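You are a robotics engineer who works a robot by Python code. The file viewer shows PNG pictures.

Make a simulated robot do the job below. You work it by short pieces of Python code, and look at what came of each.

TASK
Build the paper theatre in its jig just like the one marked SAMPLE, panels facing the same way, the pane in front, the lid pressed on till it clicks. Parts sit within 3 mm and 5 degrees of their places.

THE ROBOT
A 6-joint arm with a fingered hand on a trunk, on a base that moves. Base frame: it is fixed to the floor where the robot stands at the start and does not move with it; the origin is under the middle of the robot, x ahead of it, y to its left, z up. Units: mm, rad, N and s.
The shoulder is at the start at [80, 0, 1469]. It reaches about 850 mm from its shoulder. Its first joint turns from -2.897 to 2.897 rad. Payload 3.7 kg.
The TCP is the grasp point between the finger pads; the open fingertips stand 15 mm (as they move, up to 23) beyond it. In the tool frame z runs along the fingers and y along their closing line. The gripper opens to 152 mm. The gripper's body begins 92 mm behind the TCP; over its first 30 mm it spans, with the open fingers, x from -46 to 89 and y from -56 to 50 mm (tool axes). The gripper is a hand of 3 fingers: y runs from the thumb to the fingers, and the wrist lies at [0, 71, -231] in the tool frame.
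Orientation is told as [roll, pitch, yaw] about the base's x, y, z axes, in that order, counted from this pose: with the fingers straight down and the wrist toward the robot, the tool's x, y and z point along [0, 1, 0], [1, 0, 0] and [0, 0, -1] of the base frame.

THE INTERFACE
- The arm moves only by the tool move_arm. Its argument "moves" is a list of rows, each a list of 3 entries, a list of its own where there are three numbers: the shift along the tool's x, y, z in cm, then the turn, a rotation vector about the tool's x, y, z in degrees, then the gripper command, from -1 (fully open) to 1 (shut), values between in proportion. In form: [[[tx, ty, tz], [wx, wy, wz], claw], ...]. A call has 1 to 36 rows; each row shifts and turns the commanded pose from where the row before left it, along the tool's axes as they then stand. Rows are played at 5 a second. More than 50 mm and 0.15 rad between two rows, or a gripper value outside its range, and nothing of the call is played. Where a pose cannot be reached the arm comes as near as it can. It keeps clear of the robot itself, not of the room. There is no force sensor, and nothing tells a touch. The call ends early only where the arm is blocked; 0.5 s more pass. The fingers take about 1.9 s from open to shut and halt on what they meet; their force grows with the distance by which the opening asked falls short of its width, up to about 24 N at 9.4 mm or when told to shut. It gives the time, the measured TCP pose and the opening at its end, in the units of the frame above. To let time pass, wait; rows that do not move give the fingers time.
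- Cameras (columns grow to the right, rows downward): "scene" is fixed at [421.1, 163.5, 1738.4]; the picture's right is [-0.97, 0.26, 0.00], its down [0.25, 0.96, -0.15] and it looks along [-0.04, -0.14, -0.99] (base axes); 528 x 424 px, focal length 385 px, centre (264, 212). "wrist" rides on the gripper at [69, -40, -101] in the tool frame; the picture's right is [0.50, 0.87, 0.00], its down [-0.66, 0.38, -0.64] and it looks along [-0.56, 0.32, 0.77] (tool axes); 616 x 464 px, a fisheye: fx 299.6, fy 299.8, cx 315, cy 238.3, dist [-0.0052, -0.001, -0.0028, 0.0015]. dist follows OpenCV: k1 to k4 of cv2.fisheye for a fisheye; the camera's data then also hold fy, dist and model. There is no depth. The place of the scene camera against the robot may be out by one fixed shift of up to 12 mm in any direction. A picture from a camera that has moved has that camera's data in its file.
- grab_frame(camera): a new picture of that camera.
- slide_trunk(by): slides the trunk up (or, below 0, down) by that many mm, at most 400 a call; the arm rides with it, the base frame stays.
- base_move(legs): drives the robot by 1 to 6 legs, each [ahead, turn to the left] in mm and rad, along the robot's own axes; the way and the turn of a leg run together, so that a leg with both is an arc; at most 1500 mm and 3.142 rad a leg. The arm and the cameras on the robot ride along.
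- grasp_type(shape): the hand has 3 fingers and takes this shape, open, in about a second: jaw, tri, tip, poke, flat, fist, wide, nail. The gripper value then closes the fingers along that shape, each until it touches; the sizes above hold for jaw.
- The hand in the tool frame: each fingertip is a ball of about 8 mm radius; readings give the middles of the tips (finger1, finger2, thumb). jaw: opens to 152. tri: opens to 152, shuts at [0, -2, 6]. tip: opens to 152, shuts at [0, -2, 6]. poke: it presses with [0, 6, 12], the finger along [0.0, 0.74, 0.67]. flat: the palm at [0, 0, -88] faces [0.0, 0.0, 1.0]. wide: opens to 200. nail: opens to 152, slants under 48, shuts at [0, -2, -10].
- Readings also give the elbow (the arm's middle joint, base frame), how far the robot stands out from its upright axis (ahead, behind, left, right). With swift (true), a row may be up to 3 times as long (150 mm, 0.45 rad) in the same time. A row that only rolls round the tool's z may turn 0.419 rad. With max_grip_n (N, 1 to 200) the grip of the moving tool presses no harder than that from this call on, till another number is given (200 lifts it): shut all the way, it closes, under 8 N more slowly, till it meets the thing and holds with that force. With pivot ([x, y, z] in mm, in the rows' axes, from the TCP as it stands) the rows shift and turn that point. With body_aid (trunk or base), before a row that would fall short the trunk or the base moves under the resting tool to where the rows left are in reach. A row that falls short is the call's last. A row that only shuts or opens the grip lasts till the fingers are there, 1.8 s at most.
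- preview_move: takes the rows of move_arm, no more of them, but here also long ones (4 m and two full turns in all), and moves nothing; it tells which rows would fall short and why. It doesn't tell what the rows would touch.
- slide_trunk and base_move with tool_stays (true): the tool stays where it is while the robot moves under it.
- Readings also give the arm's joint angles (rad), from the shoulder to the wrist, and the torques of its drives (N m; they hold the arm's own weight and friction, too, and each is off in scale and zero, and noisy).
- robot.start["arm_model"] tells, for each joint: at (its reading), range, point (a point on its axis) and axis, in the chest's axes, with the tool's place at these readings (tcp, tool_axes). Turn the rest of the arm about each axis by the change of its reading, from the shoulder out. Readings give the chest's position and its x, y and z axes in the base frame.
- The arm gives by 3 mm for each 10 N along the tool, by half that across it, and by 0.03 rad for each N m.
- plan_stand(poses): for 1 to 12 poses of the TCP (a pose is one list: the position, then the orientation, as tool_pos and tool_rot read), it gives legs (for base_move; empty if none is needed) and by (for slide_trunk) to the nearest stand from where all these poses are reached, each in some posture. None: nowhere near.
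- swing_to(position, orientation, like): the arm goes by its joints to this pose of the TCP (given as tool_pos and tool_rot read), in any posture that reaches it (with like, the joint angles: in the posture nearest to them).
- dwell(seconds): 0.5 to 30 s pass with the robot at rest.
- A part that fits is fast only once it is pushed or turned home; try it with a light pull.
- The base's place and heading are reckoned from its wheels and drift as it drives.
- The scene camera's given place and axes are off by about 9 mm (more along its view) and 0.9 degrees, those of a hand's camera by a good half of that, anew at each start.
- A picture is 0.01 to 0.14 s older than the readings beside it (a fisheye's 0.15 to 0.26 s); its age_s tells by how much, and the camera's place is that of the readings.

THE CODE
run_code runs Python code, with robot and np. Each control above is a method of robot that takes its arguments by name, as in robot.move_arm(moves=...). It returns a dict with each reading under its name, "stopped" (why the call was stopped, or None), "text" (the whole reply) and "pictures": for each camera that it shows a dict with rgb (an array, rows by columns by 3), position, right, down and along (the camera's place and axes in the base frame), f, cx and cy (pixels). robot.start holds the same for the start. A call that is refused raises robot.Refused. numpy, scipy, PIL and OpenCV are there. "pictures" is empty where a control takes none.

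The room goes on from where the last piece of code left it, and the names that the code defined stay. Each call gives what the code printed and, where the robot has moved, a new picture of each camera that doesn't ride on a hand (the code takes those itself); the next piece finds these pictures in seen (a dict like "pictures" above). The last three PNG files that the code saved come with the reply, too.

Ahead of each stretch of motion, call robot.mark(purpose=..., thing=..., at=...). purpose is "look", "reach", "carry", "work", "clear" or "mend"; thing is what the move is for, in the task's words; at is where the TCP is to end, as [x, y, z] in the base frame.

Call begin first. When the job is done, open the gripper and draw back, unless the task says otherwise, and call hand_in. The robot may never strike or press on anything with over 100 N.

Request:
begin()

```text
The code runs in /workdir/runs/start0.
time_s: 0.0
tool_pos: [328.7, 8.3, 797.5]
tool_rot: [0.0, -0.001, 0.0]
width: 151.8
shape: jaw
fingertips: [[72.8, 42.5, 6.1], [-73.2, 41.8, 5.2], [0.3, -84.0, 6.0]]
joint angles: [-0.023, 0.129, 0.0, 1.162, 0.017, -1.99, 0.024]
joint torques: [-0.06, 5.37, 0.14, 3.47, 0.03, -0.62, -0.01]
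elbow: [157.1, 0.6, 1134.5]
trunk travel left (down, up): [-829.0, 11.0]
robot x, y, heading: [-2.1, -0.4, -0.002]
stands out: [452.0, 268.0, 304.0, 304.0]
chest position: [-0.2, -0.3, 1469.9]
chest axes: [[1.0, 0.0, 0.0], [0.0, 1.0, 0.0], [0.0, 0.0, 1.0]]
at 0 s; pictures: scene
```

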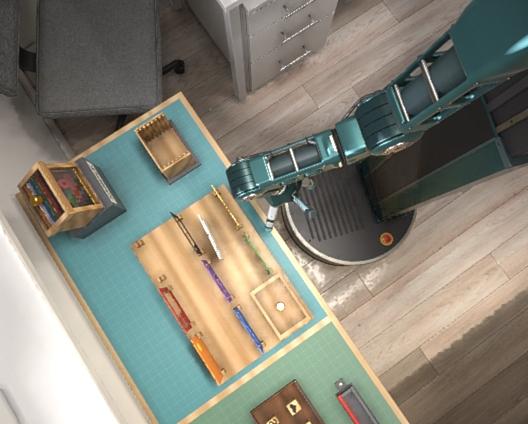

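```python
from PIL import Image
import cv2
print(robot.start.keys())
for k,v in robot.start.items():
    if k!='pictures': print(k, v)
p=robot.start['pictures']
for c in p: print(c,{k:v for k,v in p[c].items() if k!='rgb'})
s=robot.grab_frame(camera='scene')
print(s.keys())
w=robot.grab_frame(camera='wrist')
print(w['text'])
im=s['pictures']['scene']['rgb']
Image.fromarray(im[80:424,0:380]).resize((380*4,344*4),Image.BICUBIC).save('s.png')
im=w['pictures']['wrist']['rgb']
print({k:v for k,v in w['pictures']['wrist'].items() if k!='rgb'})
Image.fromarray(im).resize((616*2,464*2),Image.BICUBIC).save('w.png')
```

```text
dict_keys(['stopped', 'text', 'time_s', 'tool_pos', 'tool_rot', 'width', 'shape', 'fingertips', 'joint angles', 'joint torques', 'elbow', 'trunk travel left (down, up)', 'robot x, y, heading', 'stands out', 'chest position', 'chest axes', 'pictures', 'arm_model'])
stopped None
text time_s: 0.0
tool_pos: [328.7, 8.3, 797.5]
tool_rot: [0.0, -0.001, 0.0]
width: 151.8
shape: jaw
fingertips: [[72.8, 42.5, 6.1], [-73.2, 41.8, 5.2], [0.3, -84.0, 6.0]]
joint angles: [-0.023, 0.129, 0.0, 1.162, 0.017, -1.99, 0.024]
joint torques: [-0.06, 5.37, 0.14, 3.47, 0.03, -0.62, -0.01]
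elbow: [157.1, 0.6, 1134.5]
trunk travel left (down, up): [-829.0, 11.0]
robot x, y, heading: [-2.1, -0.4, -0.002]
stands out: [452.0, 268.0, 304.0, 304.0]
chest position: [-0.2, -0.3, 1469.9]
chest axes: [[1.0, 0.0, 0.0], [0.0, 1.0, 0.0], [0.0, 0.0, 1.0]]
time_s 0.0
tool_pos [328.7, 8.3, 797.5]
tool_rot [0.0, -0.001, 0.0]
width 151.8
shape jaw
fingertips [[72.8, 42.5, 6.1], [-73.2, 41.8, 5.2], [0.3, -84.0, 6.0]]
joint angles [-0.023, 0.129, 0.0, 1.162, 0.017, -1.99, 0.024]
joint torques [-0.06, 5.37, 0.14, 3.47, 0.03, -0.62, -0.01]
elbow [157.1, 0.6, 1134.5]
trunk travel left (down, up) [-829.0, 11.0]
robot x, y, heading [-2.1, -0.4, -0.002]
stands out [452.0, 268.0, 304.0, 304.0]
chest position [-0.2, -0.3, 1469.9]
chest axes [[1.0, 0.0, 0.0], [0.0, 1.0, 0.0], [0.0, 0.0, 1.0]]
arm_model {'at': [-0.02321, 0.12846, 0.0, 1.16274, 0.01676, -1.98915, 0.02513], 'range': [[-2.86234, 2.86234], [-1.15192, 2.16421], [0.0, 0.0], [0.03491, 2.56563], [-2.86234, 2.86234], [-2.00713, 0.95993], [-3.00197, 3.00197]], 'point': [[80.0, 0.0, 98.3], [80.0, 0.0, 0.1], [93.1, 0.3, -101.5], [158.5, 1.8, -333.9], [229.3, 3.5, -390.7], [400.3, 7.5, -439.8], [355.3, 7.5, -493.5]], 'axis': [[0.0, 0.0, -1.0], [0.0233, -0.9997, 0.0], [0.0, 0.0, 0.0], [0.0233, -0.9997, 0.0], [0.9609, 0.0224, -0.2758], [0.0187, -0.9997, -0.0162], [-0.6426, 0.0004, -0.7662]], 'slides': [False, False, False, False, False, False, False], 'tcp': [329.6, 7.5, -670.4], 'tool_axes': [[0.0006, 1.0, 0.0001], [1.0, -0.0006, 0.0002], [0.0002, 0.0001, -1.0]]}
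scene {'position': array([ 421.1,  163.5, 1738.4]), 'right': array([-0.9663,  0.2575,  0.    ]), 'down': array([ 0.2547,  0.9559, -0.1466]), 'along': array([-0.0377, -0.1416, -0.9892]), 'f': 384.7, 'cx': 264.0, 'cy': 212.0, 'age_s': 0.02}
wrist {'position': array([290. ,  76. , 900.5]), 'right': array([0.8669, 0.4985, 0.0015]), 'down': array([ 0.3807, -0.6639,  0.6436]), 'along': array([ 0.3219, -0.5574, -0.7653]), 'f': 299.6, 'cx': 315.0, 'cy': 238.3, 'fy': 299.8, 'dist': array([-0.0052, -0.001 , -0.0028,  0.0015]), 'model': 'fisheye', 'age_s': 0.246}
dict_keys(['stopped', 'text', 'taken', 'pictures'])
taken
{'position': array([290. ,  76. , 900.5]), 'right': array([0.8669, 0.4985, 0.0015]), 'down': array([ 0.3807, -0.6639,  0.6436]), 'along': array([ 0.3219, -0.5574, -0.7653]), 'f': 299.6, 'cx': 315.0, 'cy': 238.3, 'fy': 299.8, 'dist': array([-0.0052, -0.001 , -0.0028,  0.0015]), 'model': 'fisheye', 'age_s': 0.246}
at 0 s; pictures: s.png, w.png
```

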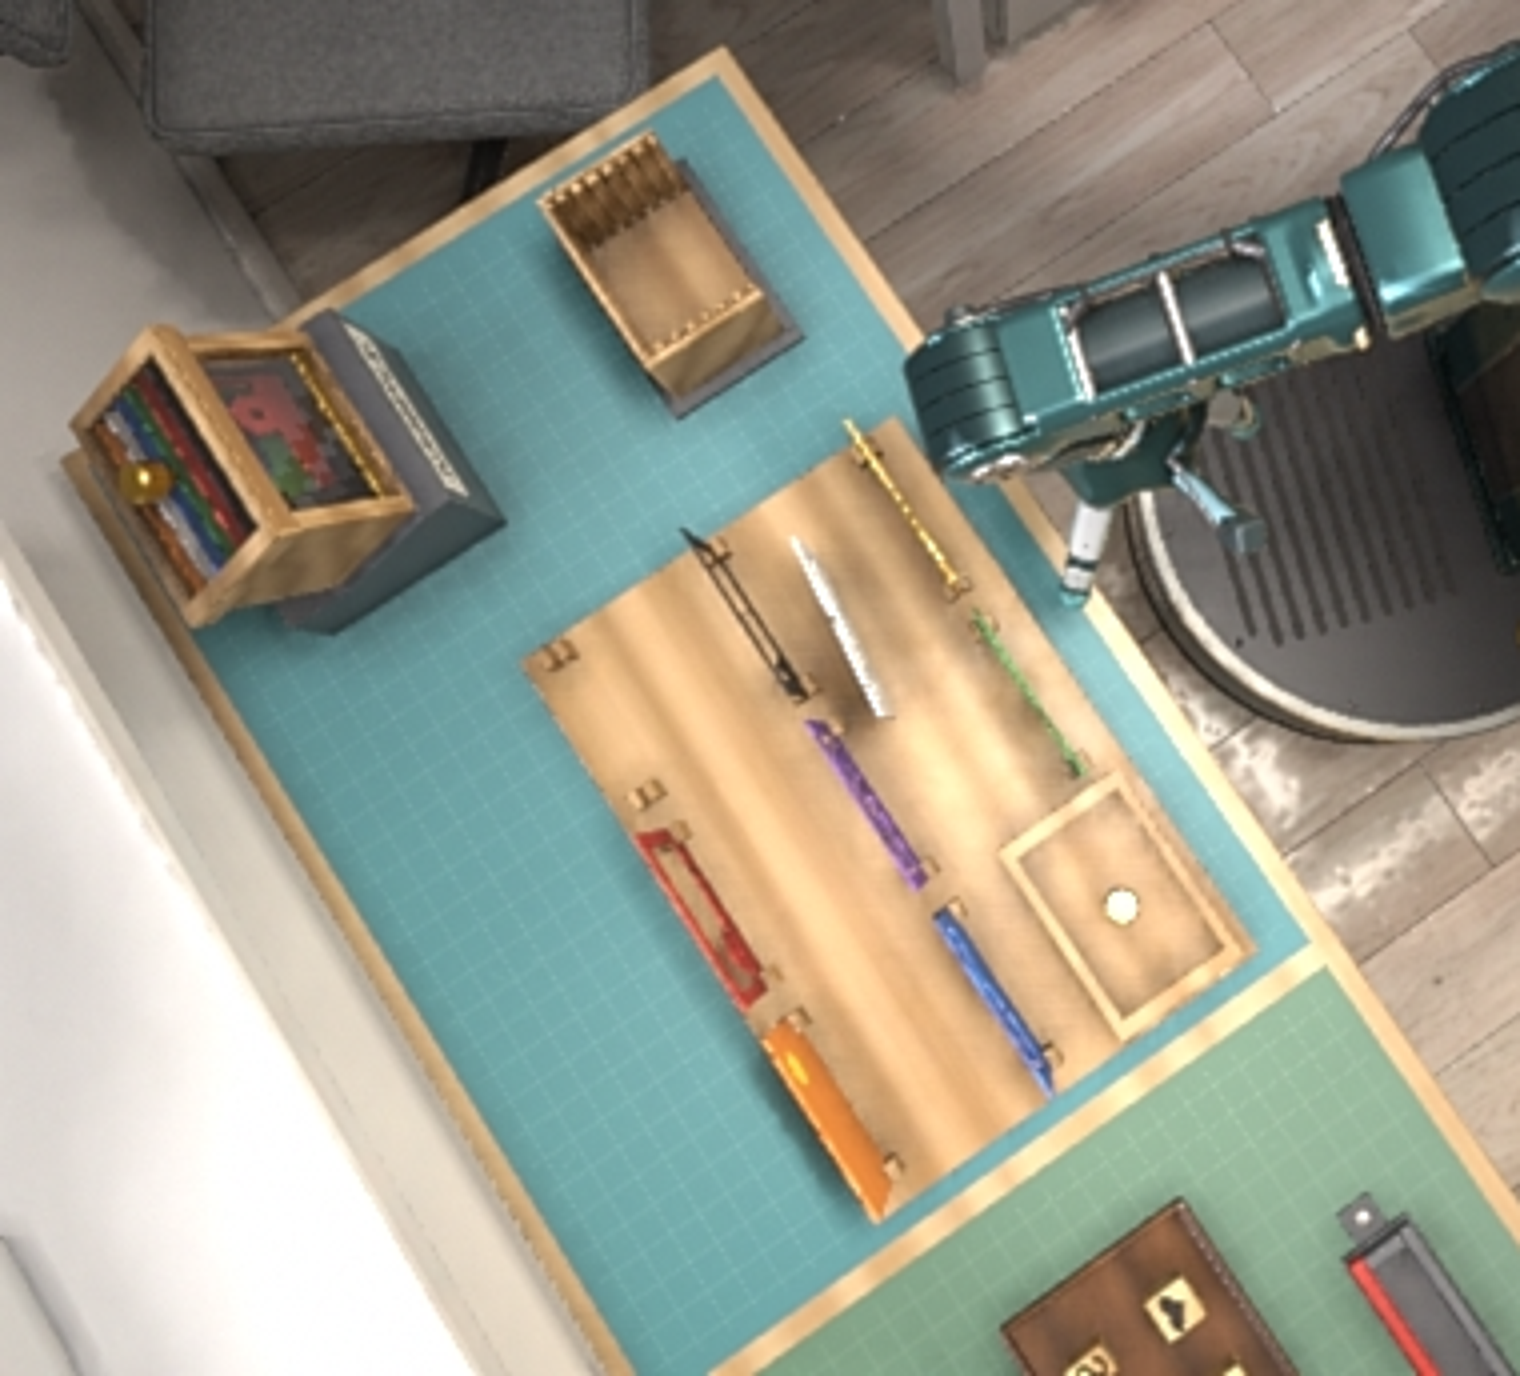

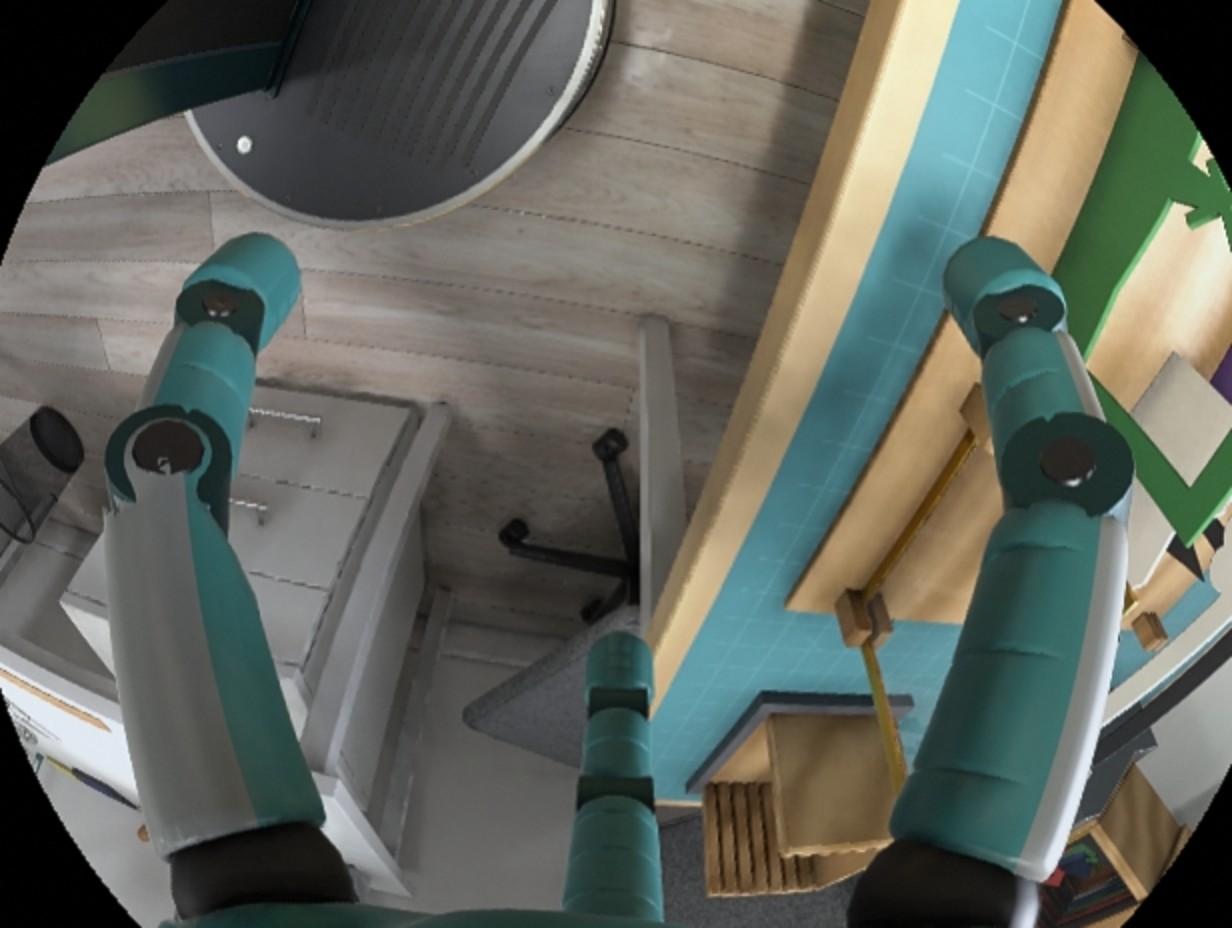

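```python
S0=s['pictures']['scene']; W0=w['pictures']['wrist']
def crop(pic,x0,y0,x1,y1,k,name,grid=0,gamma=1.0):
    im=pic['rgb'] if isinstance(pic,dict) else pic
    c=im[y0:y1,x0:x1]
    if gamma!=1.0: c=(255*(c/255.)**gamma).astype(np.uint8)
    c=np.array(Image.fromarray(c).resize(((x1-x0)*k,(y1-y0)*k),Image.LANCZOS))
    if grid:
        for x in range((x0+grid-1)//grid*grid,x1,grid):
            X=int((x-x0+0.5)*k); cv2.line(c,(X,0),(X,8),(255,255,0),1); cv2.putText(c,str(x),(X-12,20),cv2.FONT_HERSHEY_SIMPLEX,0.4,(255,255,0),1)
            for y in range((y0+grid-1)//grid*grid,y1,grid):
                Y=int((y-y0+0.5)*k); cv2.circle(c,(X,Y),1,(255,0,255),-1)
        for y in range((y0+grid-1)//grid*grid,y1,grid):
            Y=int((y-y0+0.5)*k); cv2.line(c,(0,Y),(8,Y),(255,255,0),1); cv2.putText(c,str(y),(10,Y+4),cv2.FONT_HERSHEY_SIMPLEX,0.4,(255,255,0),1)
    Image.fromarray(c).save(name)
crop(S0,5,145,135,250,10,'a.png',10)
crop(S0,125,100,215,195,12,'b.png',10)
crop(S0,125,175,325,395,6,'c.png',10)
```

```text
at 0 s; pictures: a.png, b.png, c.png
```

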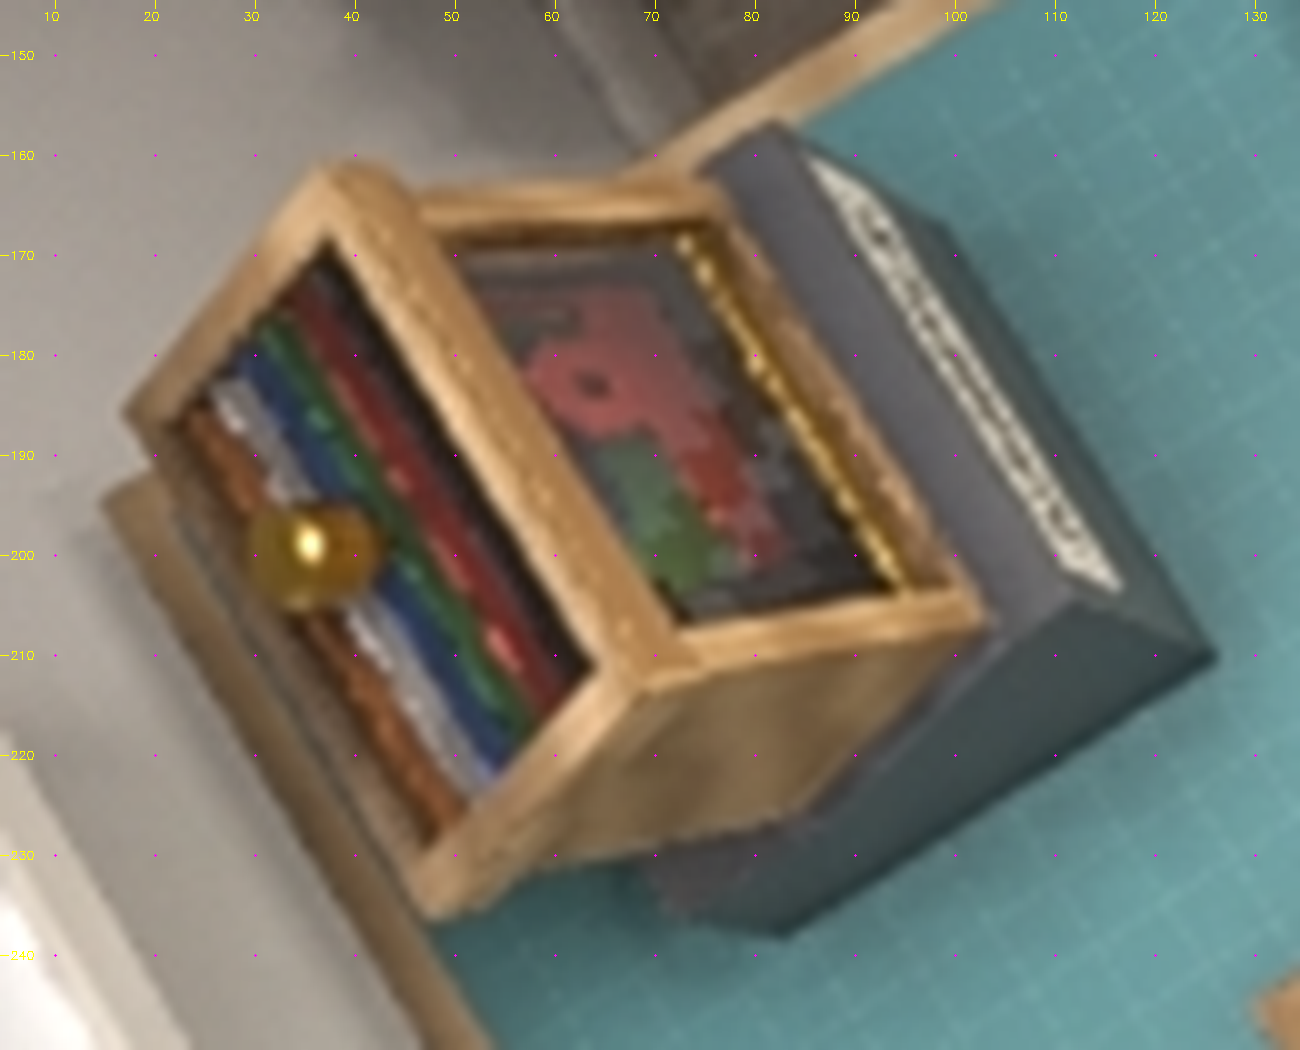

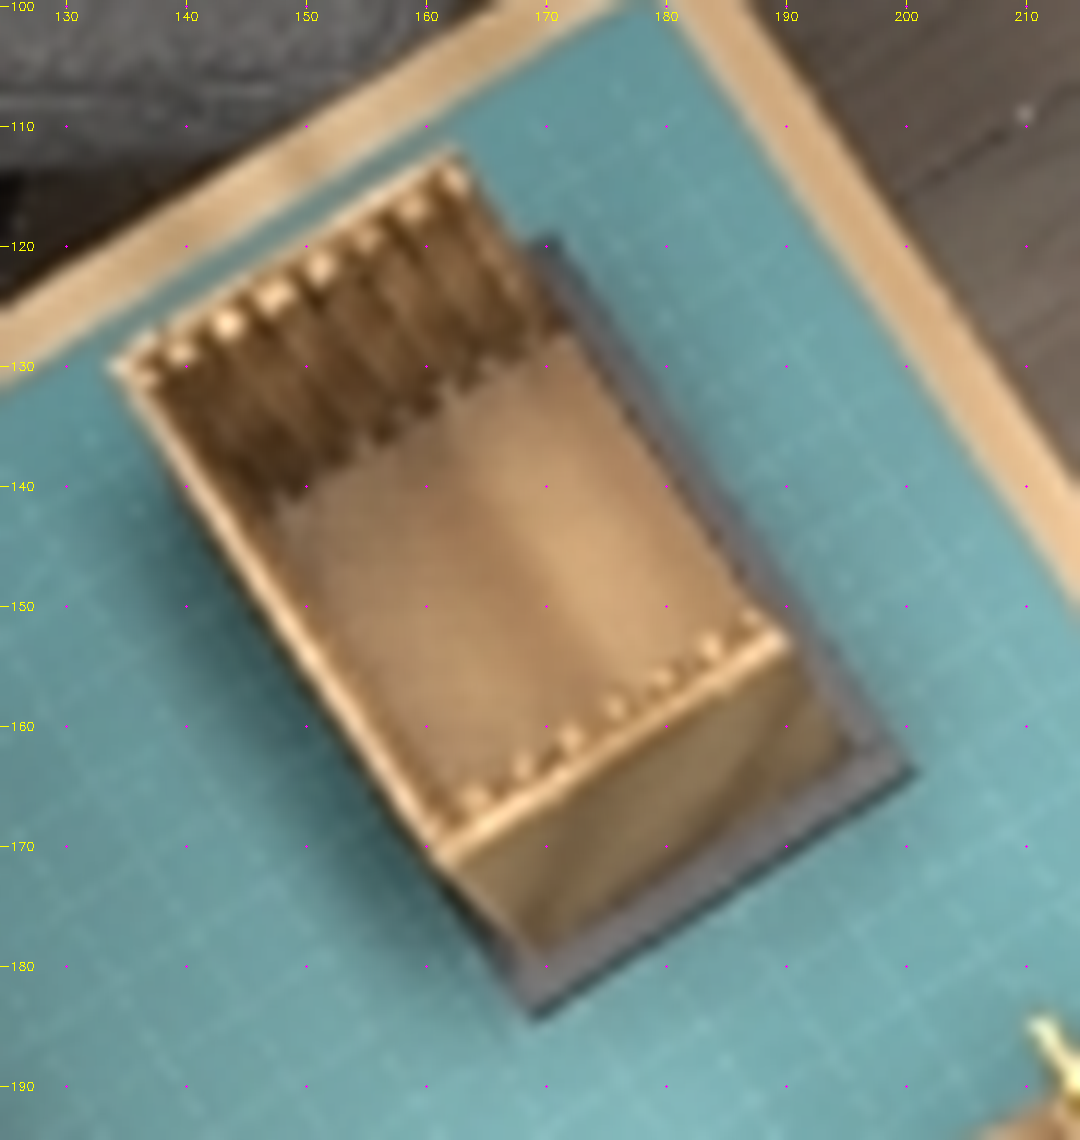

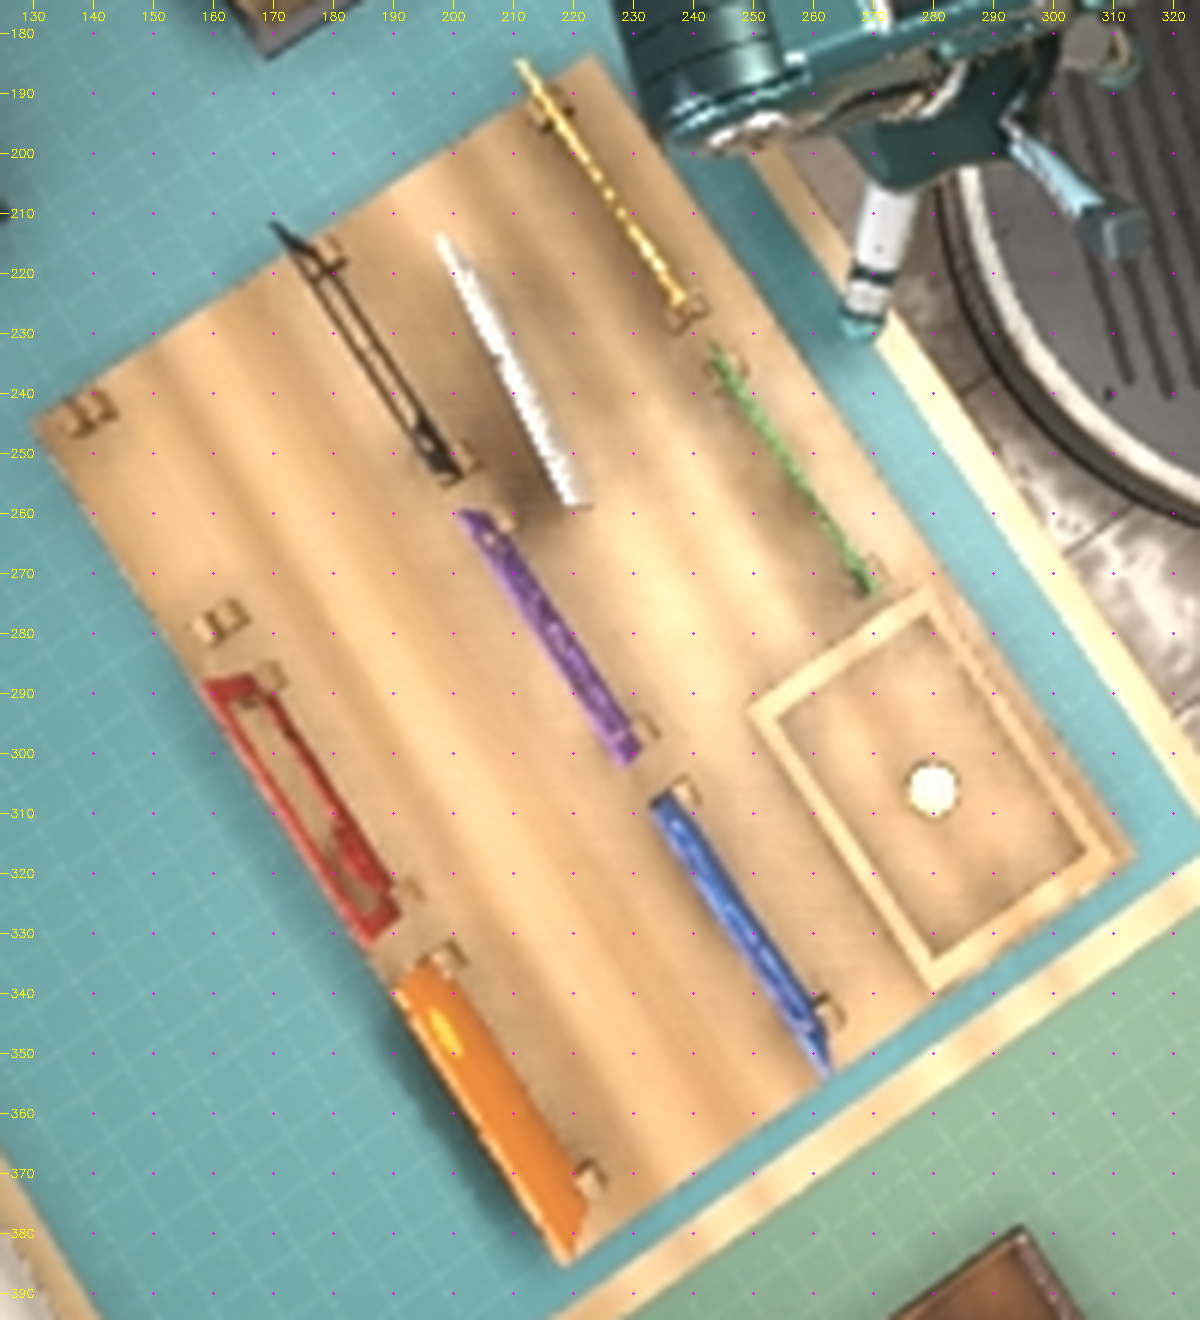

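```python
from scipy.spatial.transform import Rotation as Rot
np.set_printoptions(precision=1,suppress=True,linewidth=160)
def ray(pic,u,v):
    if pic.get('model')=='fisheye':
        x=(u-pic['cx'])/pic['f']; y=(v-pic['cy'])/pic['fy']
        td=np.hypot(x,y); t=td; k=pic['dist']
        for _ in range(20):
            t=td/(1+k[0]*t**2+k[1]*t**4+k[2]*t**6+k[3]*t**8)
        d=np.array([x/td*np.sin(t),y/td*np.sin(t),np.cos(t)]) if td>1e-9 else np.array([0,0,1.])
    else:
        d=np.array([(u-pic['cx'])/pic['f'],(v-pic['cy'])/pic['f'],1.])
    D=d[0]*pic['right']+d[1]*pic['down']+d[2]*pic['along']
    return np.array(pic['position'],float),D/np.linalg.norm(D)
def proj(pic,P):
    P=np.atleast_2d(P)-pic['position']
    x=P@pic['right']; y=P@pic['down']; z=P@pic['along']
    if pic.get('model')=='fisheye':
        r=np.hypot(x,y)+1e-12; t=np.arctan2(r,z); k=pic['dist']
        td=t*(1+k[0]*t**2+k[1]*t**4+k[2]*t**6+k[3]*t**8)
        return np.stack([pic['cx']+pic['f']*td*x/r,pic['cy']+pic['fy']*td*y/r],-1)
    return np.stack([pic['cx']+pic['f']*x/z,pic['cy']+pic['f']*y/z],-1)
def onz(pic,u,v,z):
    o,d=ray(pic,u,v); return o+d*(z-o[2])/d[2]
def tri(obs):
    A=np.zeros((3,3));b=np.zeros(3);R=[ray(*o) for o in obs]
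    for o,d in R:
        M=np.eye(3)-np.outer(d,d);A+=M;b+=M@o
    P=np.linalg.solve(A,b)
    return P,np.array([np.linalg.norm(np.cross(P-o,d)) for o,d in R])
print('board corner',tri([(S0,223.5,183.5),(W0,393,304)]))
print('jig base near corner',tri([(S0,200.7,163.7),(W0,381,346)]))
print('jig base corner2',tri([(S0,169,184.3),(W0,456,348)]))
print('jig top near front',tri([(S0,190,152.7),(W0,390,427)]))
print('jig top far front',tri([(S0,162,112.3),(W0,353,447)]))
crop(W0,330,280,616,464,5,'a.png',10)
crop(W0,470,0,616,300,4,'b.png',10)
```

```text
board corner (array([467.9, -83.1, 729.5]), array([0.4, 0.4]))
jig base near corner (array([ 513.4, -153.7,  728.1]), array([1.1, 1.1]))
jig base corner2 (array([ 609.2, -116.7,  733.2]), array([1.3, 1.3]))
jig top near front (array([ 521. , -159.5,  825.5]), array([4.4, 4.4]))
jig top far front (array([ 563.5, -280.9,  823. ]), array([5.9, 5.9]))
at 0 s; pictures: a.png, b.png
```

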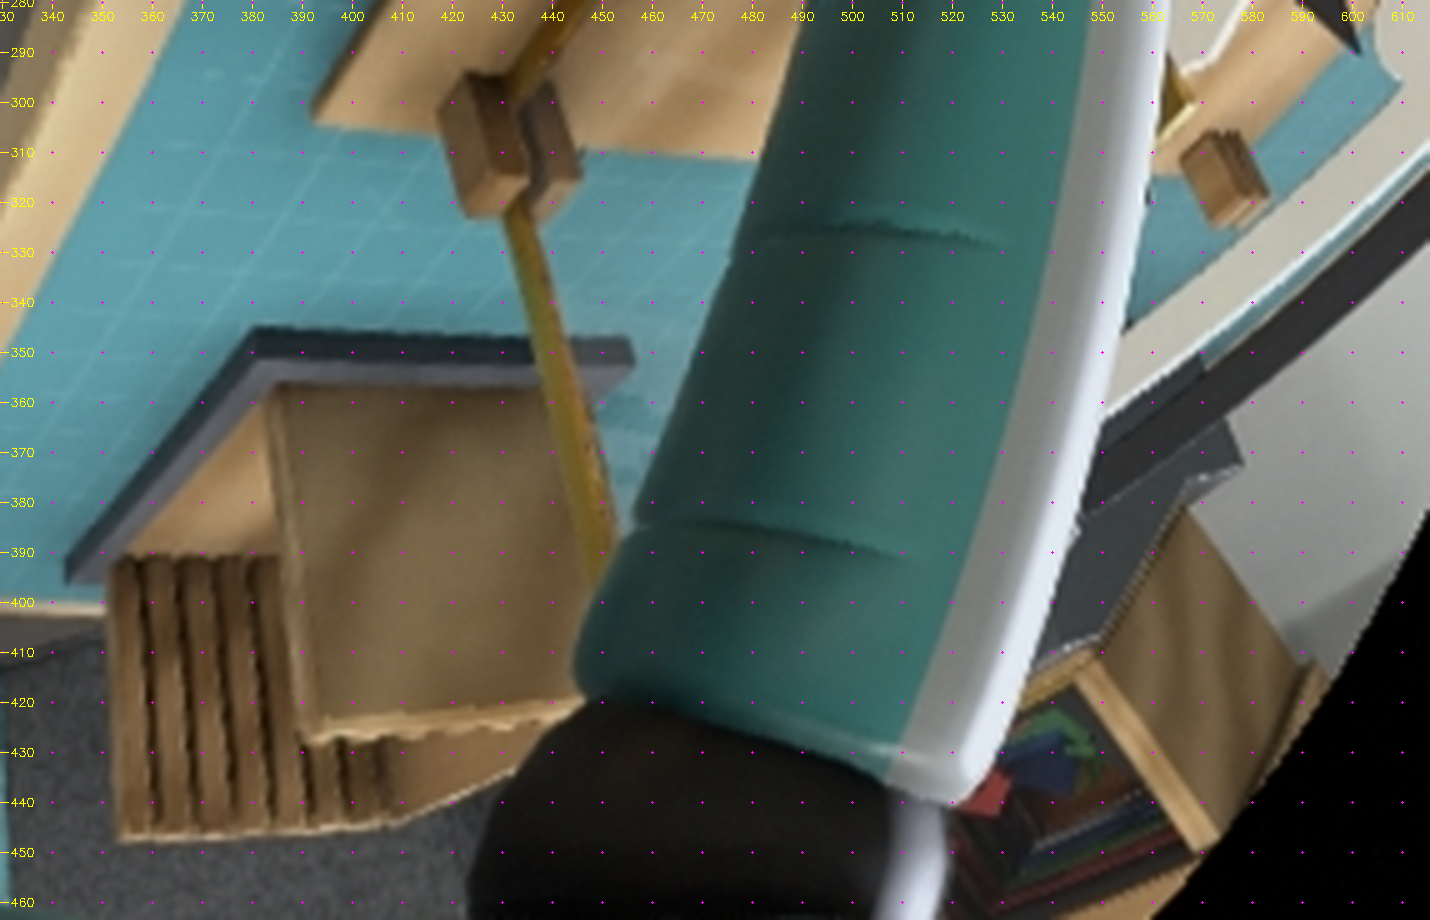

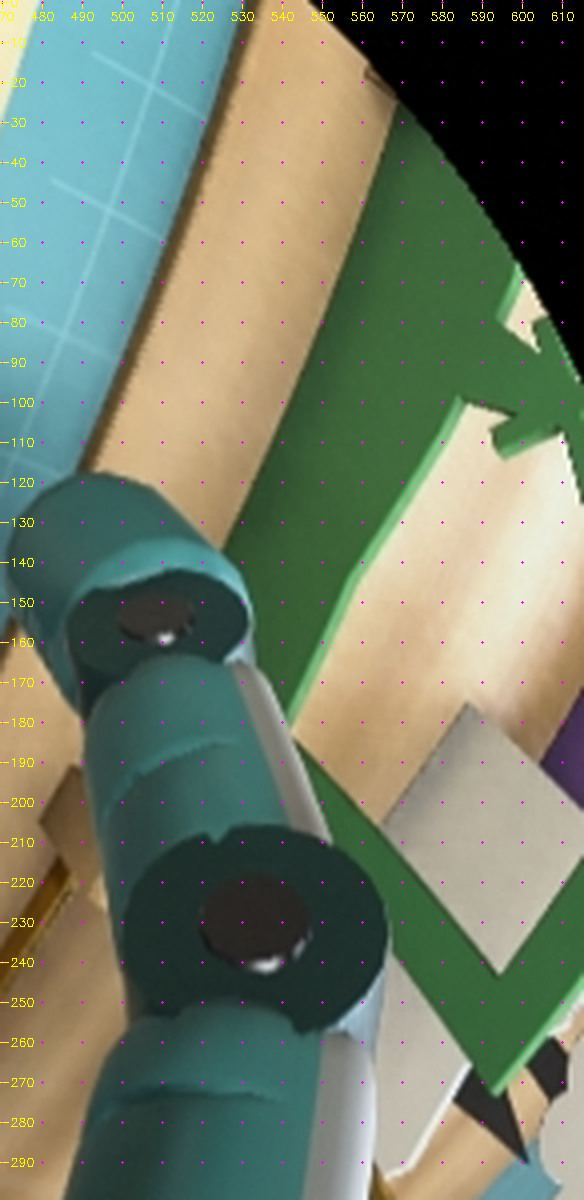

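```python
from scipy.optimize import least_squares
A=onz(S0,223.5,183.5,730);B=onz(S0,313.5,317,730);C=onz(S0,129.5,245,730)
print(A,B,C,np.linalg.norm(B-A),np.linalg.norm(C-A))
print(np.degrees(np.arctan2(*(B-A)[[1,0]]))-90,np.degrees(np.arctan2(*(C-A)[[1,0]])))
th=np.radians(21.0)
def T(P,th_=None):
    t=th if th_ is None else th_
    P=np.array(P,float);c,s_=np.cos(t),np.sin(t)
    return np.stack([P[...,0]*c+P[...,1]*s_,-P[...,0]*s_+P[...,1]*c,P[...,2]],-1)
def Bs(Q): return T(Q,-th)
tops={'pane':((211,184.5),(238.5,225.5)),'green':((243,232),(270,273.5)),'black':((170,211.5),(198,254)),'purple':((201,259.5),(228.5,302.5)),'blue':((233,308),(262,354)),'red':((157.5,288),(185.5,333)),'orange':((190,339),(218.5,385.5)),'white':((197.5,213.5),(219.5,259))}
for k,(a,b) in tops.items():
    a=onz(S0,*a,820);b=onz(S0,*b,820)
    print(k,T(a),T(b),T((a+b)/2),(a+b)/2,np.linalg.norm(a-b).round(1),(np.degrees(np.arctan2(*(b-a)[[1,0]]))-90).round(1))
for p_ in [(162,112.3),(190,152.7),(161,171.5),(133.5,130)]: print('jig',T(onz(S0,*p_,824)))
for p_ in [(279,272),(249,292),(280,340),(310,319)]: print('lid',T(onz(S0,*p_,745)))
print('knob',T(onz(S0,280,306,765)))
for p_ in [(98.5,166.5),(126.5,210.3),(83,238.5)]: print('sample base',T(onz(S0,*p_,722)))
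print('tcp',T([328.7,8.3,797.5]))
am=robot.start['arm_model']
J=[0,1,3,4,5,6]
def fk(q,chest=np.array([0,0,1469.9]),full=False):
    R=np.eye(3);t=np.zeros(3);pts=[]
    for i,j in enumerate(J):
        a=np.array(am['axis'][j]);a/=np.linalg.norm(a);p_=np.array(am['point'][j])
        pts.append(R@p_+t+chest)
        Rj=Rot.from_rotvec(a*(q[i]-am['at'][j])).as_matrix()
        t=R@(p_-Rj@p_)+t;R=R@Rj
    P=R@np.array(am['tcp'])+t+chest; M=R@np.array(am['tool_axes']).T
    return (P,M,pts) if full else (P,M)
R0=np.array([[0,1,0],[1,0,0],[0,0,-1.]]).T
def rpy2R(r): return Rot.from_euler('xyz',r).as_matrix()@R0
def R2rpy(M): return Rot.from_matrix(M@R0.T).as_euler('xyz')
lo=np.array([am['range'][j][0] for j in J]);hi=np.array([am['range'][j][1] for j in J])
def ik(P,M,q0,cz=1469.9):
    def f(q):
        p_,m=fk(q,np.array([0,0,cz]));return np.r_[p_-P,300*Rot.from_matrix(m@M.T).as_rotvec()]
    r=least_squares(f,np.clip(q0,lo+1e-4,hi-1e-4),bounds=(lo,hi));return r.x,np.linalg.norm(r.fun)
q0=np.array([am['at'][j] for j in J])
print(fk(q0))
```

```text
[467.6 -83.4 730. ] [330.5 312.9 730. ] [745.2  12.9 730. ] 419.317794685204 293.79035517101175
19.097965678679813 19.127331046566425
pane [ 436.8 -239.2  820. ] [ 440.7 -117.8  820. ] [ 438.8 -178.5  820. ] [473.6  -9.4 820. ] 121.4 19.2
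green [441.1 -98.7 820. ] [446.5  18.5 820. ] [443.8 -40.1 820. ] [428.7 121.6 820. ] 117.4 18.4
black [ 555.  -242.6  820. ] [ 558.  -118.8  820. ] [ 556.5 -180.7  820. ] [584.3  30.8 820. ] 123.9 19.6
purple [ 559.6 -103.9  820. ] [564.2  15.8 820. ] [561.9 -44.1 820. ] [540.4 160.2 820. ] 119.7 18.8
blue [562.9  32.1 820. ] [568.3 154.9 820. ] [565.6  93.5 820. ] [494.5 290.  820. ] 122.9 18.4
red [ 679.8 -109.1  820. ] [684.   13.8 820. ] [681.9 -47.6 820. ] [653.7 199.9 820. ] 122.9 19.1
orange [683.1  30.9 820. ] [688.1 152.5 820. ] [685.6  91.7 820. ] [607.2 331.3 820. ] 121.7 18.7
white [ 504.  -199.6  820. ] [523.4 -79.1 820. ] [ 513.7 -139.4  820. ] [529.5  54.  820. ] 122.0 11.8
jig [ 430.9 -461.5  824. ]
jig [ 433.2 -334.1  824. ]
jig [ 517.3 -336.4  824. ]
jig [ 513.8 -464.5  824. ]
lid [425.2  30.3 745. ]
lid [516.3  26.1 745. ]
lid [522.  166.6 745. ]
lid [431.1 169.8 745. ]
knob [472.8  98.1 765. ]
sample base [ 654.4 -485.5  722. ]
sample base [ 658.3 -339.5  722. ]
sample base [ 792.5 -343.6  722. ]
tcp [ 309.8 -110.   797.5]
(array([329.6,   7.5, 799.5]), array([[ 0.,  1.,  0.],
       [ 1., -0.,  0.],
       [ 0.,  0., -1.]]))
at 0 s; pictures: none, as the robot has not moved
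```

```python
th=np.radians(19.1)
np.set_printoptions(precision=2)
locs={k:T((onz(S0,*a,820)+onz(S0,*b,820))/2) for k,(a,b) in tops.items()}
locs['jigF']=np.array([450,-383,830.]);locs['jigB']=np.array([522,-383,830.]);locs['knob']=T(onz(S0,280,306,765))
for k in locs: print(k,locs[k])
def Ryaw(deg,roll=0,pitch=0): return Rot.from_euler('z',deg,degrees=True).as_matrix()@Rot.from_euler('xy',[roll,pitch],degrees=True).as_matrix()@R0
rng=np.random.default_rng(0)
def allik(P,M,cz,n=10):
    out=[]
    for i in range(n):
        q,e=ik(P,M,lo+(hi-lo)*rng.uniform(0.1,0.9,6) if i else q0,cz)
        if e<0.5 and not any(np.abs(q-o).max()<0.05 for o in out): out.append(q)
    return out
for k in ['pane','orange','jigF','jigB','knob']:
  for yaw in (19.1,199.1):
    for cz in (1470,1350):
      for dz in (0,110):
        print(k,yaw,cz,dz,allik(Bs(locs[k]+[0,0,dz]),Ryaw(yaw),cz,6))
```

```text
pane [ 444.47 -163.89  820.  ]
green [444.86 -25.37 820.  ]
black [ 562.19 -162.11  820.  ]
purple [563.04 -25.41 820.  ]
blue [562.2  112.21 820.  ]
red [683.13 -25.01 820.  ]
orange [682.18 114.37 820.  ]
white [ 518.04 -122.26  820.  ]
jigF [ 450. -383.  830.]
jigB [ 522. -383.  830.]
knob [469.28 113.71 765.  ]
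pane 19.1 1470 0 []
pane 19.1 1470 110 []
pane 19.1 1350 0 []
pane 19.1 1350 110 []
pane 199.1 1470 0 [array([ 0.1 ,  0.13,  1.25,  0.4 , -0.76,  2.5 ])]
pane 199.1 1470 110 [array([ 0.1 ,  0.09,  1.72,  0.3 , -1.17,  2.68])]
pane 199.1 1350 0 [array([ 0.1 ,  0.09,  1.75,  0.29, -1.21,  2.69])]
pane 199.1 1350 110 [array([ 0.1 ,  0.2 ,  2.05,  0.27, -1.6 ,  2.81])]
orange 19.1 1470 0 []
orange 19.1 1470 110 []
orange 19.1 1350 0 []
orange 19.1 1350 110 []
orange 199.1 1470 0 []
orange 199.1 1470 110 []
orange 199.1 1350 0 []
orange 199.1 1350 110 [array([-0.59,  0.9 ,  0.78, -0.19, -1.01, -2.84])]
jigF 19.1 1470 0 []
jigF 19.1 1470 110 []
jigF 19.1 1350 0 []
jigF 19.1 1350 110 []
jigF 199.1 1470 0 []
jigF 199.1 1470 110 [array([ 0.53,  0.54,  1.07,  0.56, -1.17,  2.17])]
jigF 199.1 1350 0 [array([ 0.53,  0.54,  1.11,  0.55, -1.21,  2.19])]
jigF 199.1 1350 110 [array([ 0.53,  0.59,  1.44,  0.51, -1.54,  2.39])]
jigB 19.1 1470 0 []
jigB 19.1 1470 110 []
jigB 19.1 1350 0 []
jigB 19.1 1350 110 []
jigB 199.1 1470 0 []
jigB 199.1 1470 110 [array([ 0.43,  0.8 ,  0.58,  0.59, -0.92,  2.13]), array([ 0.43,  0.8 ,  0.58, -2.55,  0.92, -1.02])]
jigB 199.1 1350 0 [array([ 0.43,  0.77,  0.66,  0.57, -0.97,  2.17])]
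jigB 199.1 1350 110 [array([ 0.43,  0.75,  1.13,  0.47, -1.36,  2.41])]
knob 19.1 1470 0 []
knob 19.1 1470 110 [array([-0.63,  0.79,  0.31,  0.19, -1.77,  0.27])]
knob 19.1 1350 0 [array([-0.63,  0.71,  0.53,  0.2 , -1.91,  0.29])]
knob 19.1 1350 110 []
knob 199.1 1470 0 [array([-0.74,  0.33,  0.7 ,  2.52,  0.46,  0.89]), array([-0.74,  0.33,  0.71, -0.62, -0.46, -2.25]), array([ 2.4 , -0.94,  0.71,  0.58, -0.49, -0.2 ])]
knob 199.1 1470 110 [array([-0.74,  0.16,  1.41, -0.32, -0.95, -2.63]), array([-0.74,  0.16,  1.41,  2.82,  0.95,  0.51])]
knob 199.1 1350 0 [array([-0.74,  0.16,  1.46, -0.31, -0.98, -2.64])]
knob 199.1 1350 110 [array([-0.74,  0.2 ,  1.83, -0.26, -1.38, -2.77])]
at 0 s; pictures: none, as the robot has not moved
```

```python
# closed-form IK in an idealised model (spherical wrist)
z0=np.array([0,0,1.])
# bring model to zero config
def zero_model():
    q=np.zeros(6);R=np.eye(3);t=np.zeros(3);pts=[];axs=[]
    for i,j in enumerate(J):
        a=np.array(am['axis'][j]);a/=np.linalg.norm(a);p_=np.array(am['point'][j])
        pts.append(R@p_+t);axs.append(R@a)
        Rj=Rot.from_rotvec(a*(q[i]-am['at'][j])).as_matrix()
        t=R@(p_-Rj@p_)+t;R=R@Rj
    return pts,axs,R@np.array(am['tcp'])+t,R@np.array(am['tool_axes']).T
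pts,axs,tcp0,M0=zero_model()
for a,b in zip(pts,axs): print(a,b)
print(tcp0,M0, M0.T@(pts[4]-tcp0), M0.T@axs[5])
```

```text
[80.   0.  98.3] [ 0.  0. -1.]
[80.   0.   0.1] [ 0. -1.  0.]
[ 115.09   -0.03 -341.21] [ 0. -1. -0.]
[  80.04    0.02 -424.95] [ 0.  0. -1.]
[  80.05    0.03 -602.91] [ 0. -1. -0.]
[  80.09    0.01 -672.97] [ 0.  0. -1.]
[ 174.12   -0.01 -825.  ] [[-0.    0.77  0.64]
 [ 1.   -0.    0.  ]
 [ 0.    0.64 -0.77]] [   0.07   70.75 -230.59] [-0.   -0.64  0.77]
at 0 s; pictures: none, as the robot has not moved
```

```python
L1=np.hypot(35.09,341.3);a1=np.arctan2(35.09,341.3);L2=np.hypot(35.05,261.7);a2=np.arctan2(-35.05,261.7)
Wt=M0.T@(pts[4]-tcp0)
def Rz(a): c,s_=np.cos(a),np.sin(a);return np.array([[c,-s_,0],[s_,c,0],[0,0,1]])
def Ry(a): c,s_=np.cos(a),np.sin(a);return np.array([[c,0,s_],[0,1,0],[-s_,0,c]])
def Rx(a): c,s_=np.cos(a),np.sin(a);return np.array([[1,0,0],[0,c,-s_],[0,s_,c]])
def wrap(a): return (a+np.pi)%(2*np.pi)-np.pi
def ikc(P,M,sh,head=0.,flip=False):
    Wp=Rz(-head)@(P+M@Wt-sh);M=Rz(-head)@M
    az=np.arctan2(Wp[1],Wp[0]);r=np.hypot(Wp[0],Wp[1]);d=np.hypot(r,Wp[2])
    c=(d*d-L1*L1-L2*L2)/(2*L1*L2)
    if abs(c)>1: return None
    g=np.arccos(c); q4=g+a1-a2
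    q2=np.arctan2(r,-Wp[2])-np.arctan2(L2*np.sin(g),L1+L2*np.cos(g))-a1
    Rw=(Rz(-az+0).T@Ry(-(q2+q4))).T@M@M0.T if False else (Rz(az)@Ry(-(q2+q4))).T@M@M0.T
    # Rw = Rz(-q5) Ry(-q6) Rz(-q7)
    e=Rot.from_matrix(Rw).as_euler('ZYZ')
    q5,q6,q7=-e
    if flip: q5,q6,q7=wrap(q5+np.pi),-q6,wrap(q7+np.pi)
    return np.array([-az,q2,q4,q5,q6,q7])
def margin(q):
    if q is None: return -9
    m=np.minimum(q-lo,hi-q); m[2]=min(m[2],q[2]-0.45)
    return m.min()
print(ikc(*fk(q0),np.array([80,0,1470.])),q0)
def RT(yaw,lean=0,pitch=0):
    # table-frame orientation: lean>0: wrist toward +v ; pitch>0: wrist toward +u
    return Rz(th)@Rx(-np.radians(lean))@Ry(np.radians(pitch))@Rz(np.radians(yaw))@R0
def best(Q,yaw,lean,shuv,dzs,pitch=0):
    b=(-9,0)
    for cz in range(1100,1481,20):
        sh=Bs([shuv[0],shuv[1],cz])
        m=min(margin(ikc(Bs(Q+[0,0,dz]),RT(yaw,lean,pitch),sh)) for dz in dzs)
        if m>b[0]: b=(m,cz)
    return b
print(T([80,0,0]))
for shuv in [(75,-26),(175,-26),(225,-100),(200,150),(250,200)]:
  print('shoulder',shuv)
  for k in ['pane','green','black','white','blue','red','orange','knob','jigF','jigB']:
    dzs=(0,100) if 'jig' in k else (0,40)
    print('%7s'%k,' | '.join(' '.join('%5.2f/%4d'%best(locs[k],yaw,l,shuv,dzs) for l in (-25,0,25)) for yaw in (0,180)))
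```

```text
[-0.02  0.13  1.16  0.02 -1.99  0.03] [-0.02  0.13  1.16  0.02 -1.99  0.03]
[ 75.6  -26.18   0.  ]
shoulder (75, -26)
   pane -0.33/1360 -0.07/1440 -0.04/1440 |  0.53/1440  0.43/1480  0.25/1200
  green -0.21/1420 -0.07/1460 -0.20/1420 |  0.30/1480 -0.14/1480  0.30/1480
  black -9.00/   0 -0.36/1240 -0.29/1260 |  0.33/1360  0.29/1440  0.24/1120
  white -0.41/1280 -0.28/1340 -0.25/1340 |  0.37/1420  0.23/1480  0.18/1140
   blue -0.29/1260 -0.35/1240 -9.00/   0 |  0.25/1120  0.30/1440  0.34/1360
    red -9.00/   0 -9.00/   0 -9.00/   0 |  0.01/1280 -0.14/1320  0.02/1280
 orange -9.00/   0 -9.00/   0 -9.00/   0 |  0.15/1100  0.15/1260  0.11/1140
   knob -0.08/1360 -0.19/1340 -0.33/1280 |  0.25/1140  0.44/1440  0.49/1380
   jigF -9.00/   0 -0.35/1260 -0.15/1340 |  0.27/1260  0.53/1360  0.74/1400
   jigB -9.00/   0 -9.00/   0 -0.23/1220 |  0.22/1100  0.49/1280  0.62/1340
shoulder (175, -26)
   pane -0.14/1460 -0.09/1480 -0.05/1480 |  0.70/1480  0.62/1480  0.22/1300
  green -0.16/1480 -0.18/1480 -0.16/1480 |  0.42/1480 -0.14/1480  0.42/1480
  black -0.35/1340 -0.10/1420 -0.08/1420 |  0.51/1440  0.41/1480  0.24/1200
  white -0.21/1420 -0.01/1480 -0.06/1460 |  0.57/1480  0.31/1480  0.17/1200
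   blue -0.07/1420 -0.10/1420 -0.35/1340 |  0.25/1200  0.41/1480  0.50/1440
    red -0.47/1180 -0.42/1220 -0.46/1180 |  0.19/1420 -0.14/1460  0.19/1420
 orange -0.36/1200 -0.44/1160 -9.00/   0 |  0.25/1100  0.28/1420  0.32/1340
   knob  0.04/1440  0.01/1440 -0.21/1380 |  0.22/1220  0.66/1480  0.65/1420
   jigF -0.53/1240 -0.18/1400  0.02/1440 |  0.23/1360  0.56/1440  0.83/1440
   jigB -9.00/   0 -0.33/1300 -0.09/1380 |  0.23/1280  0.54/1400  0.78/1400
shoulder (225, -100)
   pane -0.20/1480 -0.19/1480 -0.18/1480 |  0.71/1480  0.41/1480  0.24/1480
  green -0.17/1480 -0.18/1480 -0.20/1480 |  0.17/1480  0.48/1480  0.71/1480
  black -0.17/1440 -0.05/1480 -0.10/1460 |  0.50/1480  0.17/1480  0.11/1180
  white -0.12/1480 -0.15/1480 -0.12/1480 |  0.45/1480 -0.00/1480  0.30/1480
   blue -0.00/1440 -0.02/1440 -0.34/1340 |  0.43/1280  0.68/1480  0.57/1400
    red -0.27/1320 -0.32/1320 -0.44/1260 |  0.15/1140  0.15/1480  0.33/1420
 orange -0.17/1300 -0.28/1260 -9.00/   0 |  0.35/1180  0.46/1400  0.40/1320
   knob  0.19/1460  0.08/1460 -0.14/1380 |  0.74/1460  0.87/1420  0.53/1400
   jigF -0.41/1400 -0.13/1480 -0.02/1480 |  0.29/1460  0.58/1480  0.69/1480
   jigB -0.55/1320 -0.21/1440 -0.01/1480 |  0.34/1420  0.64/1460  0.76/1480
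shoulder (200, 150)
   pane -0.23/1340  0.06/1440  0.25/1480 |  0.38/1400  0.71/1460  0.93/1460
  green -0.12/1460 -0.06/1480 -0.01/1480 |  0.62/1480  0.81/1480  0.43/1380
  black -0.50/1140 -0.17/1320  0.04/1380 |  0.41/1300  0.71/1380  0.72/1420
  white -0.36/1300 -0.01/1420  0.09/1440 |  0.48/1380  0.77/1440  0.72/1480
   blue -0.21/1420 -0.09/1460 -0.13/1440 |  0.42/1480  0.04/1480  0.18/1480
    red -9.00/   0 -0.36/1220 -0.26/1260 |  0.34/1340  0.38/1420  0.29/1140
 orange -0.42/1240 -0.37/1280 -0.39/1260 |  0.25/1420 -0.00/1480  0.12/1100
   knob -0.08/1440  0.07/1480  0.01/1460 |  0.64/1460  0.16/1480  0.48/1480
   jigF -9.00/   0 -9.00/   0  0.08/1280 | -9.00/   0  0.28/1220  0.63/1320
   jigB -9.00/   0 -9.00/   0  0.01/1180 | -9.00/   0  0.23/1120  0.61/1280
shoulder (250, 200)
   pane -0.19/1320  0.15/1440  0.31/1460 |  0.26/1360  0.63/1440  0.96/1440
  green -0.07/1460  0.00/1480  0.09/1480 |  0.49/1480  0.79/1480  0.83/1480
  black -0.48/1120 -0.06/1340  0.15/1400 |  0.32/1300  0.67/1380  0.91/1380
  white -0.30/1300  0.03/1420  0.22/1460 |  0.37/1380  0.72/1440  0.95/1440
   blue -0.11/1460 -0.08/1480 -0.05/1480 |  0.59/1480  0.32/1480  0.12/1220
    red -0.58/1120 -0.23/1300 -0.10/1340 |  0.43/1340  0.53/1420  0.39/1200
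 orange -0.41/1300 -0.26/1360 -0.22/1360 |  0.41/1440  0.19/1480  0.16/1160
   knob -0.02/1460  0.05/1480  0.07/1480 |  0.74/1460  0.68/1480  0.28/1480
   jigF -9.00/   0 -9.00/   0  0.14/1240 | -9.00/   0  0.09/1120  0.54/1280
   jigB -9.00/   0 -9.00/   0  0.06/1120 | -9.00/   0 -9.00/   0  0.56/1240
at 0 s; pictures: none, as the robot has not moved
```

```python
st=robot.start
def pose(r): return np.array(r['tool_pos'],float),rpy2R(r['tool_rot'])
P_,M_=pose(st)
camP=M_.T@(W0['position']-P_); camR=M_.T@np.stack([W0['right'],W0['down'],W0['along']],1)
print(camP,camR)
def orth(M): U,_,V=np.linalg.svd(M);return U@V
camR=orth(camR)
def shoulder(r):
    h=r['robot x, y, heading'][2];return np.array(r['chest position'])+Rz(h)@[80,0,0],h
def lookpose(Qc,Qt,roll):
    a=Bs(np.array(Qt,float)-Qc);a/=np.linalg.norm(a)
    dn=z0-a*(a@z0);dn/=np.linalg.norm(dn);rt=np.cross(dn,a)
    C=np.stack([rt,dn,a],1)@Rz(np.radians(roll))
    M=C@camR.T;return Bs(Qc)-M@camP,M
sh,hd=shoulder(st)
for roll in range(-90,91,15):
    P,M=lookpose([400,-365,1000],[700,-385,840],roll)
    q=ikc(P,M,sh);print(roll,T(P),T(M[:,2]),q,margin(q))
```

```text
[  67.7   -38.6  -103.04] [[ 0.5  -0.66 -0.56]
 [ 0.87  0.38  0.32]
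 [-0.   -0.64  0.77]]
-90 [ 513.37 -379.19  939.7 ] [ 0.63 -0.69 -0.36] None -9
-75 [ 512.57 -379.    938.18] [ 0.56 -0.66 -0.51] [ 0.14  0.29  0.78 -2.27 -0.87 -0.42] 0.33211067066731764
-60 [ 511.85 -378.38  936.74] [ 0.49 -0.59 -0.64] [ 0.12  0.28  0.99 -1.77 -0.8  -0.79] 0.5358528720477156
-45 [ 511.24 -377.36  935.48] [ 0.43 -0.49 -0.76] [ 0.14  0.32  1.09 -1.32 -0.86 -1.1 ] 0.6400460706181104
-30 [ 510.8  -376.01  934.49] [ 0.39 -0.35 -0.85] [ 0.17  0.38  1.12 -0.99 -0.99 -1.29] 0.6686387191057863
-15 [ 510.56 -374.43  933.83] [ 0.37 -0.19 -0.91] [ 0.23  0.47  1.08 -0.74 -1.13 -1.38] 0.6255319256845071
0 [ 510.52 -372.73  933.55] [ 0.37 -0.03 -0.93] [ 0.3   0.58  0.95 -0.53 -1.25 -1.4 ] 0.5045017586599732
15 [ 510.7  -371.01  933.67] [ 0.39  0.14 -0.91] [ 0.37  0.72  0.72 -0.34 -1.3  -1.38] 0.27191777264536227
30 [ 511.07 -369.4   934.17] [ 0.43  0.29 -0.85] None -9
45 [ 511.63 -368.01  935.04] [ 0.49  0.42 -0.76] None -9
60 [ 512.32 -366.92  936.2 ] [ 0.56  0.52 -0.64] None -9
75 [ 513.1  -366.23  937.57] [ 0.64  0.58 -0.51] None -9
90 [ 513.92 -365.96  939.07] [ 0.72  0.6  -0.36] None -9
at 0 s; pictures: none, as the robot has not moved
```

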